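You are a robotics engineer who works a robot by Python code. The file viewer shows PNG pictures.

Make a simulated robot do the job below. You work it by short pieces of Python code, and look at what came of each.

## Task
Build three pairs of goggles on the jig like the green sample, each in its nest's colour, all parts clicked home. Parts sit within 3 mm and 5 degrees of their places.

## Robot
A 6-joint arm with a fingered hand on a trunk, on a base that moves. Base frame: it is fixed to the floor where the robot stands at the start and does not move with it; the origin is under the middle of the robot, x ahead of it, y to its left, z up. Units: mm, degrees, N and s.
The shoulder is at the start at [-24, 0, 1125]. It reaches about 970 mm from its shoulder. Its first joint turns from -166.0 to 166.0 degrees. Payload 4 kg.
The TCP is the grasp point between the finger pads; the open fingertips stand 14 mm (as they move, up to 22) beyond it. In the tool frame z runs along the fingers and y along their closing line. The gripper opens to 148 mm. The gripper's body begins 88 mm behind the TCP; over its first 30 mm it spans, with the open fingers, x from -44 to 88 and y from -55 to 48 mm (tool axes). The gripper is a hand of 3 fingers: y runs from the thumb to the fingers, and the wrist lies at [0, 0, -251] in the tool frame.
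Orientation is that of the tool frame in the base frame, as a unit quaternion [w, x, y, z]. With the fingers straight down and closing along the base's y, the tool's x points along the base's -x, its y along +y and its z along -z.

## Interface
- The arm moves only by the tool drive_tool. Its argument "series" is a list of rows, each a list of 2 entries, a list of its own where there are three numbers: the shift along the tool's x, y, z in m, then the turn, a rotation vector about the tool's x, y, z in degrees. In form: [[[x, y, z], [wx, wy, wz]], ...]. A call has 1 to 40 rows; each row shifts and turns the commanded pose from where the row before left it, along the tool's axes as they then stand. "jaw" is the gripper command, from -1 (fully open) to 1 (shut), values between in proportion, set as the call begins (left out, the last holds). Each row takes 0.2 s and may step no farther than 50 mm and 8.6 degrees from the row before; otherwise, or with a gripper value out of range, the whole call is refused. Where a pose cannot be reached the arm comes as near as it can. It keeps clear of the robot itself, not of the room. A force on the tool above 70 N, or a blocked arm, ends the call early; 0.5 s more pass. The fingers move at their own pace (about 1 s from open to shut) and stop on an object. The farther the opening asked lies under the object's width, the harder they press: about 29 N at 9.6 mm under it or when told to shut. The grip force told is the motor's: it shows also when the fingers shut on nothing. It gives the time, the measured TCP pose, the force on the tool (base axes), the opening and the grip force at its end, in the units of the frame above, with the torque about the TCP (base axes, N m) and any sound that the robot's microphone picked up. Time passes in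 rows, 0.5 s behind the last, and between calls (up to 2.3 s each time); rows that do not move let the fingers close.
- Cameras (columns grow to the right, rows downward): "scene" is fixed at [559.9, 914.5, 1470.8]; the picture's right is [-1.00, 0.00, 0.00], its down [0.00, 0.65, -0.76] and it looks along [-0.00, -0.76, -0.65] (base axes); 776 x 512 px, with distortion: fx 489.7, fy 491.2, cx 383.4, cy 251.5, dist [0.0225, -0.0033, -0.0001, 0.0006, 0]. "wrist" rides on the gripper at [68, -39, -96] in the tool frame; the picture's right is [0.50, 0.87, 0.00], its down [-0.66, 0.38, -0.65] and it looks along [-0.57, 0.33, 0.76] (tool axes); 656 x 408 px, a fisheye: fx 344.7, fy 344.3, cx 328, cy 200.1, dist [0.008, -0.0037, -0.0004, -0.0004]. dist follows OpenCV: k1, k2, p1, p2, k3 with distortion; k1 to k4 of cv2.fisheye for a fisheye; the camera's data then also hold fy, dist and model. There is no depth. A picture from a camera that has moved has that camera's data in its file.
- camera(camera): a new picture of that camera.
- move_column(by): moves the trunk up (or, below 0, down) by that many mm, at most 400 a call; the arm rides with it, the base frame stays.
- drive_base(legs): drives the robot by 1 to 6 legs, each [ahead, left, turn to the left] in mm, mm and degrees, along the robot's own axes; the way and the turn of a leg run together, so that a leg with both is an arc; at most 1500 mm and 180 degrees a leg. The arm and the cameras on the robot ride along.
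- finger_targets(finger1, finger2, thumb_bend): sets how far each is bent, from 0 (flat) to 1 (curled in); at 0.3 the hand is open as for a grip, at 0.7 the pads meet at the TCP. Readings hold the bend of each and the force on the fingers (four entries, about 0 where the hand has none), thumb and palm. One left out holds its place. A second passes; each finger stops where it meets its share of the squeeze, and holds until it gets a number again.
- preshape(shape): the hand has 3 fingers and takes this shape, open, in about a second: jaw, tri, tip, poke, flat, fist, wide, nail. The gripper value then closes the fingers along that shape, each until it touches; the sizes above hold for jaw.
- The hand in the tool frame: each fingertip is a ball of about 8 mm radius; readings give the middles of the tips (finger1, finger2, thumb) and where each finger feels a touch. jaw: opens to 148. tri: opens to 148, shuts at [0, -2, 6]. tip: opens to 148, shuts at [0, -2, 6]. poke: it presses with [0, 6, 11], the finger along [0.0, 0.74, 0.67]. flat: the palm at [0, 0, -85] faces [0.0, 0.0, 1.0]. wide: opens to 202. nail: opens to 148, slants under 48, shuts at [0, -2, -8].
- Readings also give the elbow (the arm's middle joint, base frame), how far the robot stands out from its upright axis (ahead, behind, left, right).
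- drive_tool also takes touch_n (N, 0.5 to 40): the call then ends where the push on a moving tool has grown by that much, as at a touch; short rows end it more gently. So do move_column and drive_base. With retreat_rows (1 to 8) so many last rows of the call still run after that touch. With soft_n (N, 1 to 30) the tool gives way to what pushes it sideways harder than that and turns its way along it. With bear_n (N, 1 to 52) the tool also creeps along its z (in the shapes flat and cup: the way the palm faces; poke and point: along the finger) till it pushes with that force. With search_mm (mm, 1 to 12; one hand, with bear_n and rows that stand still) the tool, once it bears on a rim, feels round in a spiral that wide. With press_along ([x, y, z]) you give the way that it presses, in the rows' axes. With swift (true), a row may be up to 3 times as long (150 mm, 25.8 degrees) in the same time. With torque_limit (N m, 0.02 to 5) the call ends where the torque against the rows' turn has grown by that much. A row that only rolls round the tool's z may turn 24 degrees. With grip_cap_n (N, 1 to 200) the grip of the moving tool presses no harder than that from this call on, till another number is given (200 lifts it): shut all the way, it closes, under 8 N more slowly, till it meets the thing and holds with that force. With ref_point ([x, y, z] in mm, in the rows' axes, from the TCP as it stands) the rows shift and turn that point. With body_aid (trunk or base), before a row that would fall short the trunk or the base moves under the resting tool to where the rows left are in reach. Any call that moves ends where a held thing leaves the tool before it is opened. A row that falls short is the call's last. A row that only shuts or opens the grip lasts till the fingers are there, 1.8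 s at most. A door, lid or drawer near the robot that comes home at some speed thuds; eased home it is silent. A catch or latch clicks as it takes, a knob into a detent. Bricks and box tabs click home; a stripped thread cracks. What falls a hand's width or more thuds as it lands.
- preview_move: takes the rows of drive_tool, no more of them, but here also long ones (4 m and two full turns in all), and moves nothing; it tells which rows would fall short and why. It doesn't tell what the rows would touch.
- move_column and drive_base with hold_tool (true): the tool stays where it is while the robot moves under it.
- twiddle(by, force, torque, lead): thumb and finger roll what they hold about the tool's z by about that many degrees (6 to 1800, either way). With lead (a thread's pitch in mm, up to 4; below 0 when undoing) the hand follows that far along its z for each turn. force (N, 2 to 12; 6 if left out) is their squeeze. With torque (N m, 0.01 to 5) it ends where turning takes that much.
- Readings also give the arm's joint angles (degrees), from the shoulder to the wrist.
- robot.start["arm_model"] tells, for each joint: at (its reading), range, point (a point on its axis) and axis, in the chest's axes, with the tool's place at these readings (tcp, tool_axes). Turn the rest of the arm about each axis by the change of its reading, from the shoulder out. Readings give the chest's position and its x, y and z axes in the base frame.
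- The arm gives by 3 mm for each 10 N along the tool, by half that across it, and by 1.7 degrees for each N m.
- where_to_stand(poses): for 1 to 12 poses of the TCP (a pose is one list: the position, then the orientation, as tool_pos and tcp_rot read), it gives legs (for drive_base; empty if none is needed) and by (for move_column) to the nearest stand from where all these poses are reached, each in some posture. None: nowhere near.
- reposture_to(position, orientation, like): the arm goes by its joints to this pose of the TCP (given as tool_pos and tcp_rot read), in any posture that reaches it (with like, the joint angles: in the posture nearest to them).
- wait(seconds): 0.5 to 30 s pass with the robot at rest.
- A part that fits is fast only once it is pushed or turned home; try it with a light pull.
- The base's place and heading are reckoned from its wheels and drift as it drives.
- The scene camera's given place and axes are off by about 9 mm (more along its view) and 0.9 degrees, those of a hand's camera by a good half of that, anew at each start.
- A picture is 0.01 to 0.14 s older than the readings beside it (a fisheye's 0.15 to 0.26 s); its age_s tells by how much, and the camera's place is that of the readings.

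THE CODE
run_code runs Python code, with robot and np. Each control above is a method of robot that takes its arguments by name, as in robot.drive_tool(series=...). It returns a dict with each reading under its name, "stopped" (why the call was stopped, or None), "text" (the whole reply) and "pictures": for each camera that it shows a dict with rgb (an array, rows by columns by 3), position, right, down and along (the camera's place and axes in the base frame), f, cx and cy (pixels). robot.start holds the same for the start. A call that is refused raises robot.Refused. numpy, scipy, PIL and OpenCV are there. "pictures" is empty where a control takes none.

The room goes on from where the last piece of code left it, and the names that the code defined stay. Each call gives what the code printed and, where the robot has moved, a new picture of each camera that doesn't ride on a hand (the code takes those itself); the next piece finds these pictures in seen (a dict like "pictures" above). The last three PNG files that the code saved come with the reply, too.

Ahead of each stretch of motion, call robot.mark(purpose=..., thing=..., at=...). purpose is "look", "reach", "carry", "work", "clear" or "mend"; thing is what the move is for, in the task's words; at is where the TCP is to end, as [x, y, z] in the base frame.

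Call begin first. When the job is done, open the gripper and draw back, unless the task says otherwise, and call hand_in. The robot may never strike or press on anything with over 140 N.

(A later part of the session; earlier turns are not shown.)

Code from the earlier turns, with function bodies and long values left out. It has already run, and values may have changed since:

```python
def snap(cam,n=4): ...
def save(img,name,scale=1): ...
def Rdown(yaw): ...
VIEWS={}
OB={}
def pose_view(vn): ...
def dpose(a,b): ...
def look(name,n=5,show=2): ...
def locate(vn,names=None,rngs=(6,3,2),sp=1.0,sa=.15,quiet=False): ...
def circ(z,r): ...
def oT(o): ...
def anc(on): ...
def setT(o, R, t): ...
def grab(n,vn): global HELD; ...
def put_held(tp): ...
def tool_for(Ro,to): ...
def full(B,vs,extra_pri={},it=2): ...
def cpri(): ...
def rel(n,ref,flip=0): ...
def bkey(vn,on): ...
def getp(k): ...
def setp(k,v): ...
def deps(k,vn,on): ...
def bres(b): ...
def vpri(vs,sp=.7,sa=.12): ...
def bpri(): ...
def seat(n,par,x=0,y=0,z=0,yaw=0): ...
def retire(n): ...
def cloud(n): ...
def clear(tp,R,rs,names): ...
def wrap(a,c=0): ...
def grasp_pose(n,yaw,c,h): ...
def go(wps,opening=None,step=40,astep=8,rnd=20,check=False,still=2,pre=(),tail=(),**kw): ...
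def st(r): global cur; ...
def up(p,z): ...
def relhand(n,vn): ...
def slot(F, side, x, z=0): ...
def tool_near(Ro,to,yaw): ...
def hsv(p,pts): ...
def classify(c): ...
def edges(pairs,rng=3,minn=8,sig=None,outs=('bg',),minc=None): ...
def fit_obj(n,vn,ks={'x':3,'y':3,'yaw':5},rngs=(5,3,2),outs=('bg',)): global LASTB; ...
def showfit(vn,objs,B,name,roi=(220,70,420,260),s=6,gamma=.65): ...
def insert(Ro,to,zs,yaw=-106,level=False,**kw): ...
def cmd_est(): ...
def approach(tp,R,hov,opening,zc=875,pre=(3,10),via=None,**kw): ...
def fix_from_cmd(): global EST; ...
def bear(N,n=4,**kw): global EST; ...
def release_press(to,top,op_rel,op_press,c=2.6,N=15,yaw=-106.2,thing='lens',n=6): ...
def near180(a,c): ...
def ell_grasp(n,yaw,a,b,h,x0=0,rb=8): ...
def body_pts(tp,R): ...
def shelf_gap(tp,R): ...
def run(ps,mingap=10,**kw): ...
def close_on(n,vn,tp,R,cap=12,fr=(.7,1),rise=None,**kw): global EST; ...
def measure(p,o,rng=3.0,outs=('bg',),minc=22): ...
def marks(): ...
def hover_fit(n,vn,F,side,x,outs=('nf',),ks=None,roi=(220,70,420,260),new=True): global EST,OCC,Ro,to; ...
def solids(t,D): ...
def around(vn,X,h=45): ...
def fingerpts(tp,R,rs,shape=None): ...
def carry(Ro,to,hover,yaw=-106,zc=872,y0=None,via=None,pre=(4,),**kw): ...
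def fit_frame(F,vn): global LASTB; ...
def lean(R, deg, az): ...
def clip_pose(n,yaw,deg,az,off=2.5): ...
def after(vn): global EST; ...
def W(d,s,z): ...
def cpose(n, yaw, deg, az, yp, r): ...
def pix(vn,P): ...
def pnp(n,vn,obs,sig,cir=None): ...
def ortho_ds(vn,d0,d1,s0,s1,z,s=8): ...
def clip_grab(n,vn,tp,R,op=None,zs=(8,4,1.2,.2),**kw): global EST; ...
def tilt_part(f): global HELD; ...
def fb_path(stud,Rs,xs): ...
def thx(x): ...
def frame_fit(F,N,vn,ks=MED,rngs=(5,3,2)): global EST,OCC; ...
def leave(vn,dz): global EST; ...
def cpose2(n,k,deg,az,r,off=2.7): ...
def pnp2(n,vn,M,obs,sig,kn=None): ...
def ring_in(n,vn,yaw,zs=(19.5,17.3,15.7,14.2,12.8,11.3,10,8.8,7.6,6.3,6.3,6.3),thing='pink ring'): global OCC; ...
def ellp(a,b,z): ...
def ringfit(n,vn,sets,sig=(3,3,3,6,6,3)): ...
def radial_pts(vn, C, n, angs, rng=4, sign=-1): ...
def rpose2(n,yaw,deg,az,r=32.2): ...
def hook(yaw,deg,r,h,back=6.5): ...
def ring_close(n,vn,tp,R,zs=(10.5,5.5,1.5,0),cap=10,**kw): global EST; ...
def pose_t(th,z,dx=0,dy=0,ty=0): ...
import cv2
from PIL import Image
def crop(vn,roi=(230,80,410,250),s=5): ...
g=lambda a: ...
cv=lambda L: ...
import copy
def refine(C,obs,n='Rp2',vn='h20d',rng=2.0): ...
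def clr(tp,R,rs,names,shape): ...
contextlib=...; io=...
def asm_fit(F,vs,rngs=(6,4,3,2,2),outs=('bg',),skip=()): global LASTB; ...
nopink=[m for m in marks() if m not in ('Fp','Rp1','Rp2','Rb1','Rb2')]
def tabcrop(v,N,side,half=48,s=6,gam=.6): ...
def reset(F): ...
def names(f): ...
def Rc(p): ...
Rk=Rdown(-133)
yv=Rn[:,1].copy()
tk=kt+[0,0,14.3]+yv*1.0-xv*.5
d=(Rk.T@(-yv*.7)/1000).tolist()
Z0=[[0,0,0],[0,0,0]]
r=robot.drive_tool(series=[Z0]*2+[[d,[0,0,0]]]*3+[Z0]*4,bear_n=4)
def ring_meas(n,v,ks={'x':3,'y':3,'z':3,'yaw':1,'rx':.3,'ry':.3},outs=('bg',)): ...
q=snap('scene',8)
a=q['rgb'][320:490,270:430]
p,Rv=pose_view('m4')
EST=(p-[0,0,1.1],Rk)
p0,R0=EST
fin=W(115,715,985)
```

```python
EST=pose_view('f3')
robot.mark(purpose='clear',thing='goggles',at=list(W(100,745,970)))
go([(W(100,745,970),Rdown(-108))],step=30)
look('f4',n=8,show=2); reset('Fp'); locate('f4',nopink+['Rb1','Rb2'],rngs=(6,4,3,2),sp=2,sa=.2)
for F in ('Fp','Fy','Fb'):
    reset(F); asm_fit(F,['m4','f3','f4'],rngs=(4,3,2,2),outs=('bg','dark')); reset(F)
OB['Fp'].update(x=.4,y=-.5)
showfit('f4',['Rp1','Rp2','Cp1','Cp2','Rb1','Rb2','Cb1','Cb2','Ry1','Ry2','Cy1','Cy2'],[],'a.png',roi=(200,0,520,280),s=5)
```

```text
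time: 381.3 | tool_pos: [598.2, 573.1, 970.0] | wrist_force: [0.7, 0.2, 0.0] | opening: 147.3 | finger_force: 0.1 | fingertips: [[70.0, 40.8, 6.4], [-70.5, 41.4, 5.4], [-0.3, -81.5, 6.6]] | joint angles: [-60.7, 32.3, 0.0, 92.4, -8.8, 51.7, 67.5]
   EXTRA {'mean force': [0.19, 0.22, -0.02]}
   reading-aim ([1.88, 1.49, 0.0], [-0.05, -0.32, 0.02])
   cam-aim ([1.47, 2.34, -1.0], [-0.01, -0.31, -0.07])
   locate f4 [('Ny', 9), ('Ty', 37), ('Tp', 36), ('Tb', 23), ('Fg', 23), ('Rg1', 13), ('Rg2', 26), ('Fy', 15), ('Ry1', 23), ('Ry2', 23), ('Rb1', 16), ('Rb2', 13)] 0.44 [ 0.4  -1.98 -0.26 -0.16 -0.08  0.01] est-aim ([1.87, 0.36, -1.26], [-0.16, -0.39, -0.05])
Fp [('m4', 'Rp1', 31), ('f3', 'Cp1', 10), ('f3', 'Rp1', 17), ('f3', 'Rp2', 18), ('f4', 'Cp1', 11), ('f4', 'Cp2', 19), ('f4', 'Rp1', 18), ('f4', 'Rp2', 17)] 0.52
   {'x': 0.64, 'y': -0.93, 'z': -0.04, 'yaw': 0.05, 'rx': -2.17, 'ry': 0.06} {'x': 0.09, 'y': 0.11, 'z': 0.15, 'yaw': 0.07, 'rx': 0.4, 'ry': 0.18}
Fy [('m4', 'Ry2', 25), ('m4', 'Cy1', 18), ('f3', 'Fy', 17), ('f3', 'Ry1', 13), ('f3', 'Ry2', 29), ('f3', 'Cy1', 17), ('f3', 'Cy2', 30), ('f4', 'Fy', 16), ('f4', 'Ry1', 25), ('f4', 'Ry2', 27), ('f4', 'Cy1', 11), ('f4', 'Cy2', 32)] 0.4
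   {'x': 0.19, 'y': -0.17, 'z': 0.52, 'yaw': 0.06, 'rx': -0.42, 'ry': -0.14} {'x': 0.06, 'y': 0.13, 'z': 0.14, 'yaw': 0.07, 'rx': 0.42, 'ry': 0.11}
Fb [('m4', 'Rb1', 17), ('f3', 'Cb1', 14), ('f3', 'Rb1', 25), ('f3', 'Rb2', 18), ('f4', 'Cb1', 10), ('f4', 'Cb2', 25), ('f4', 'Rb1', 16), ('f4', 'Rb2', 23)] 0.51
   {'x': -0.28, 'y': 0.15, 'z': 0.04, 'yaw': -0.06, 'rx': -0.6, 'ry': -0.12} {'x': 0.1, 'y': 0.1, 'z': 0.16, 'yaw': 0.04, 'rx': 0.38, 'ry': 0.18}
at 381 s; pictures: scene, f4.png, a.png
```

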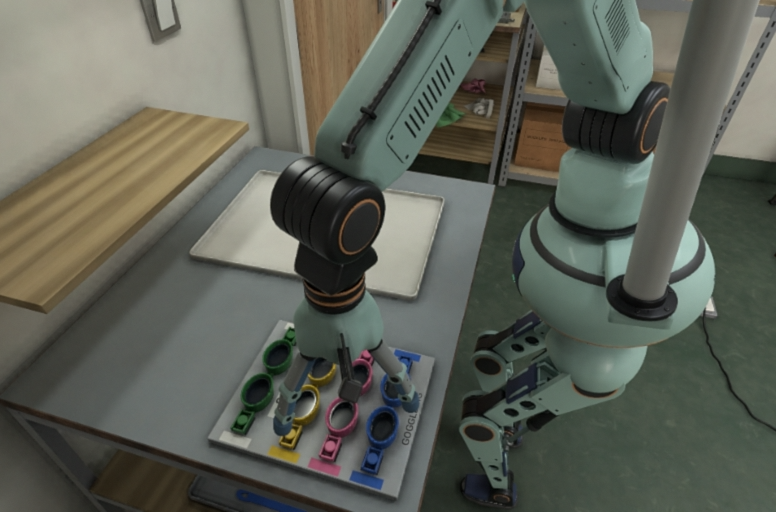

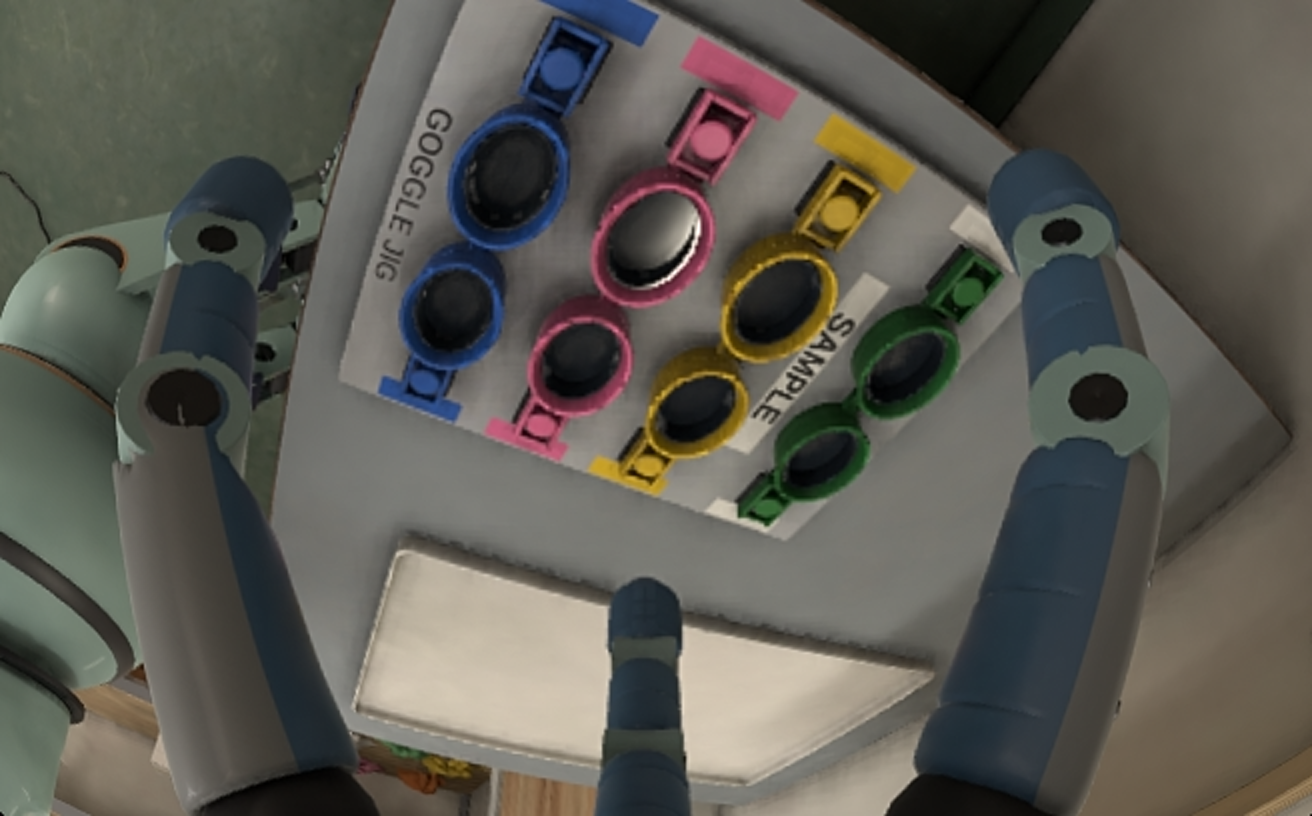

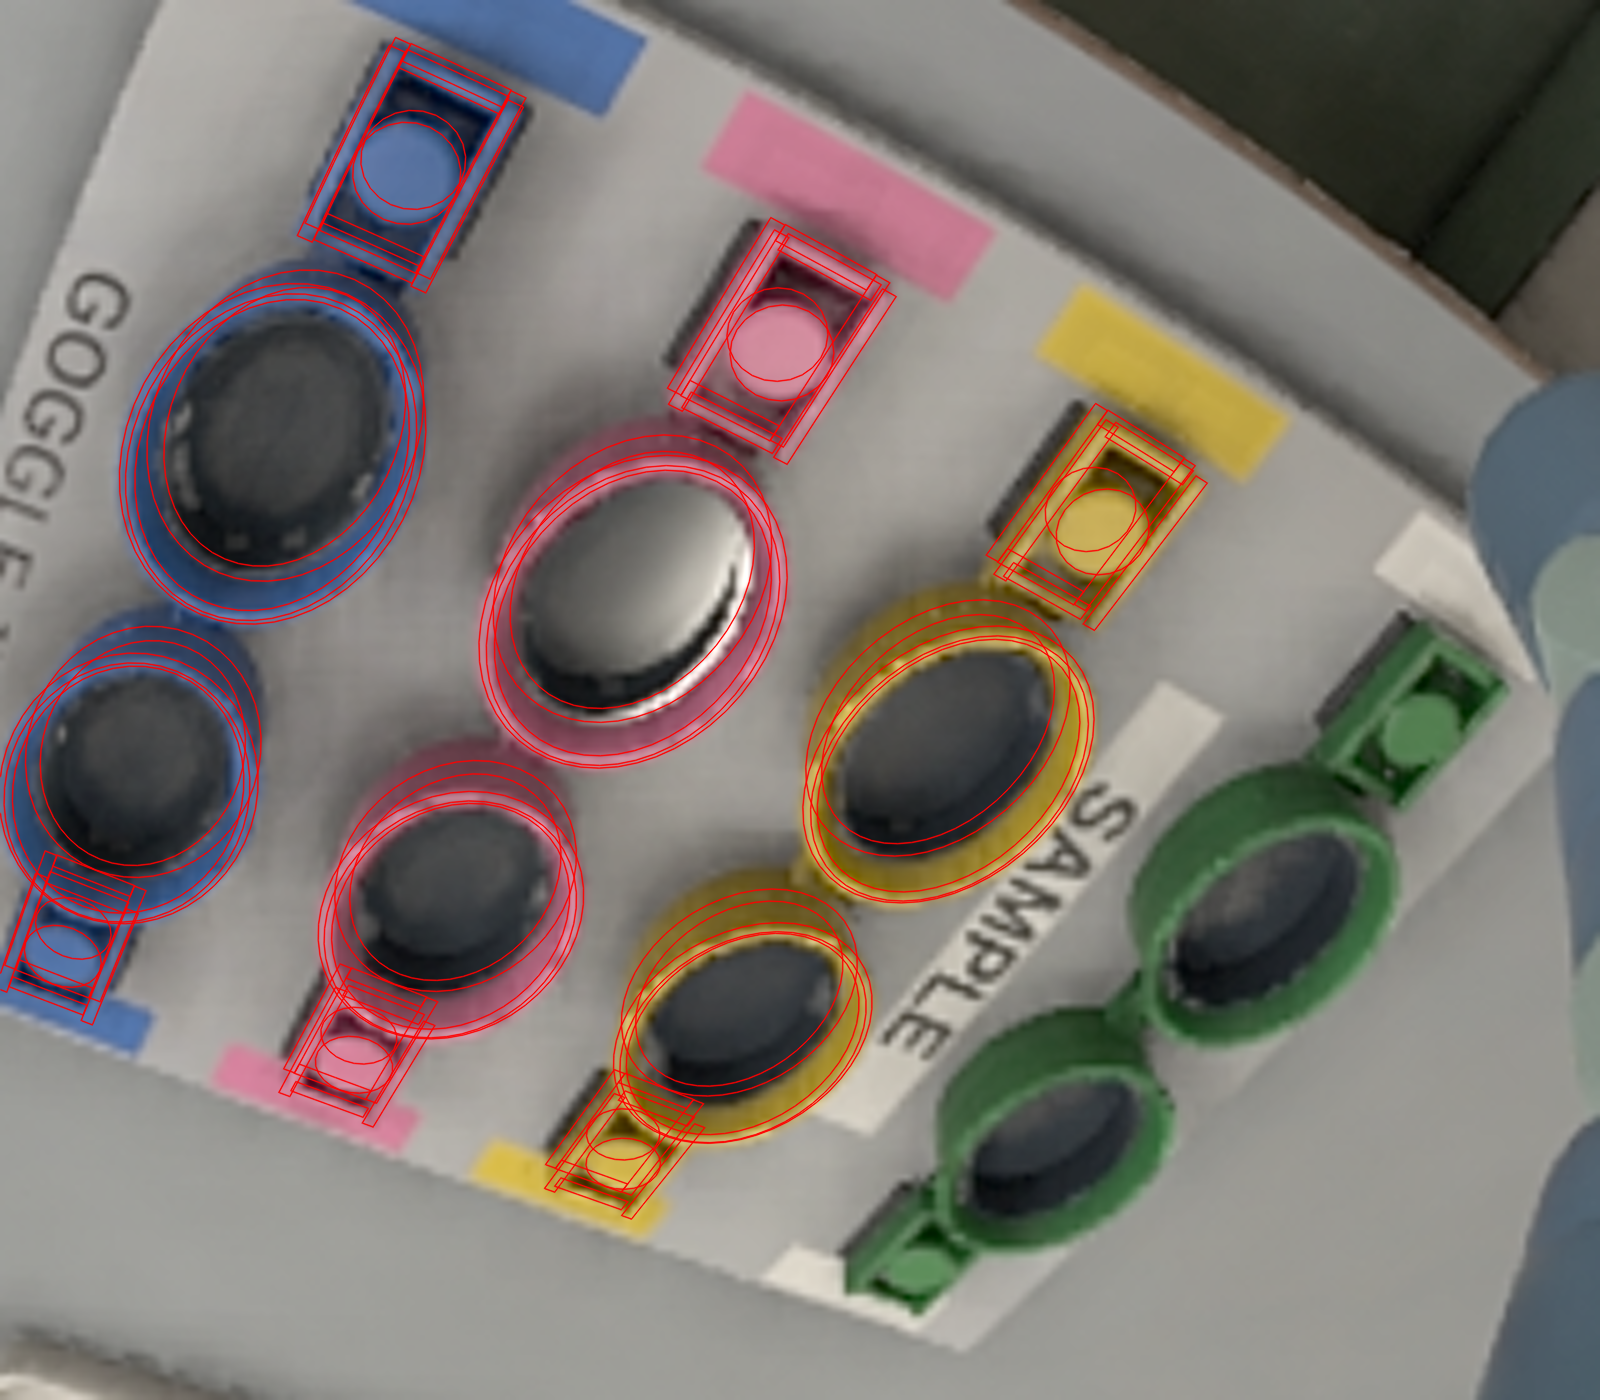

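Request:
hand_in()

```text
Handed in.
```

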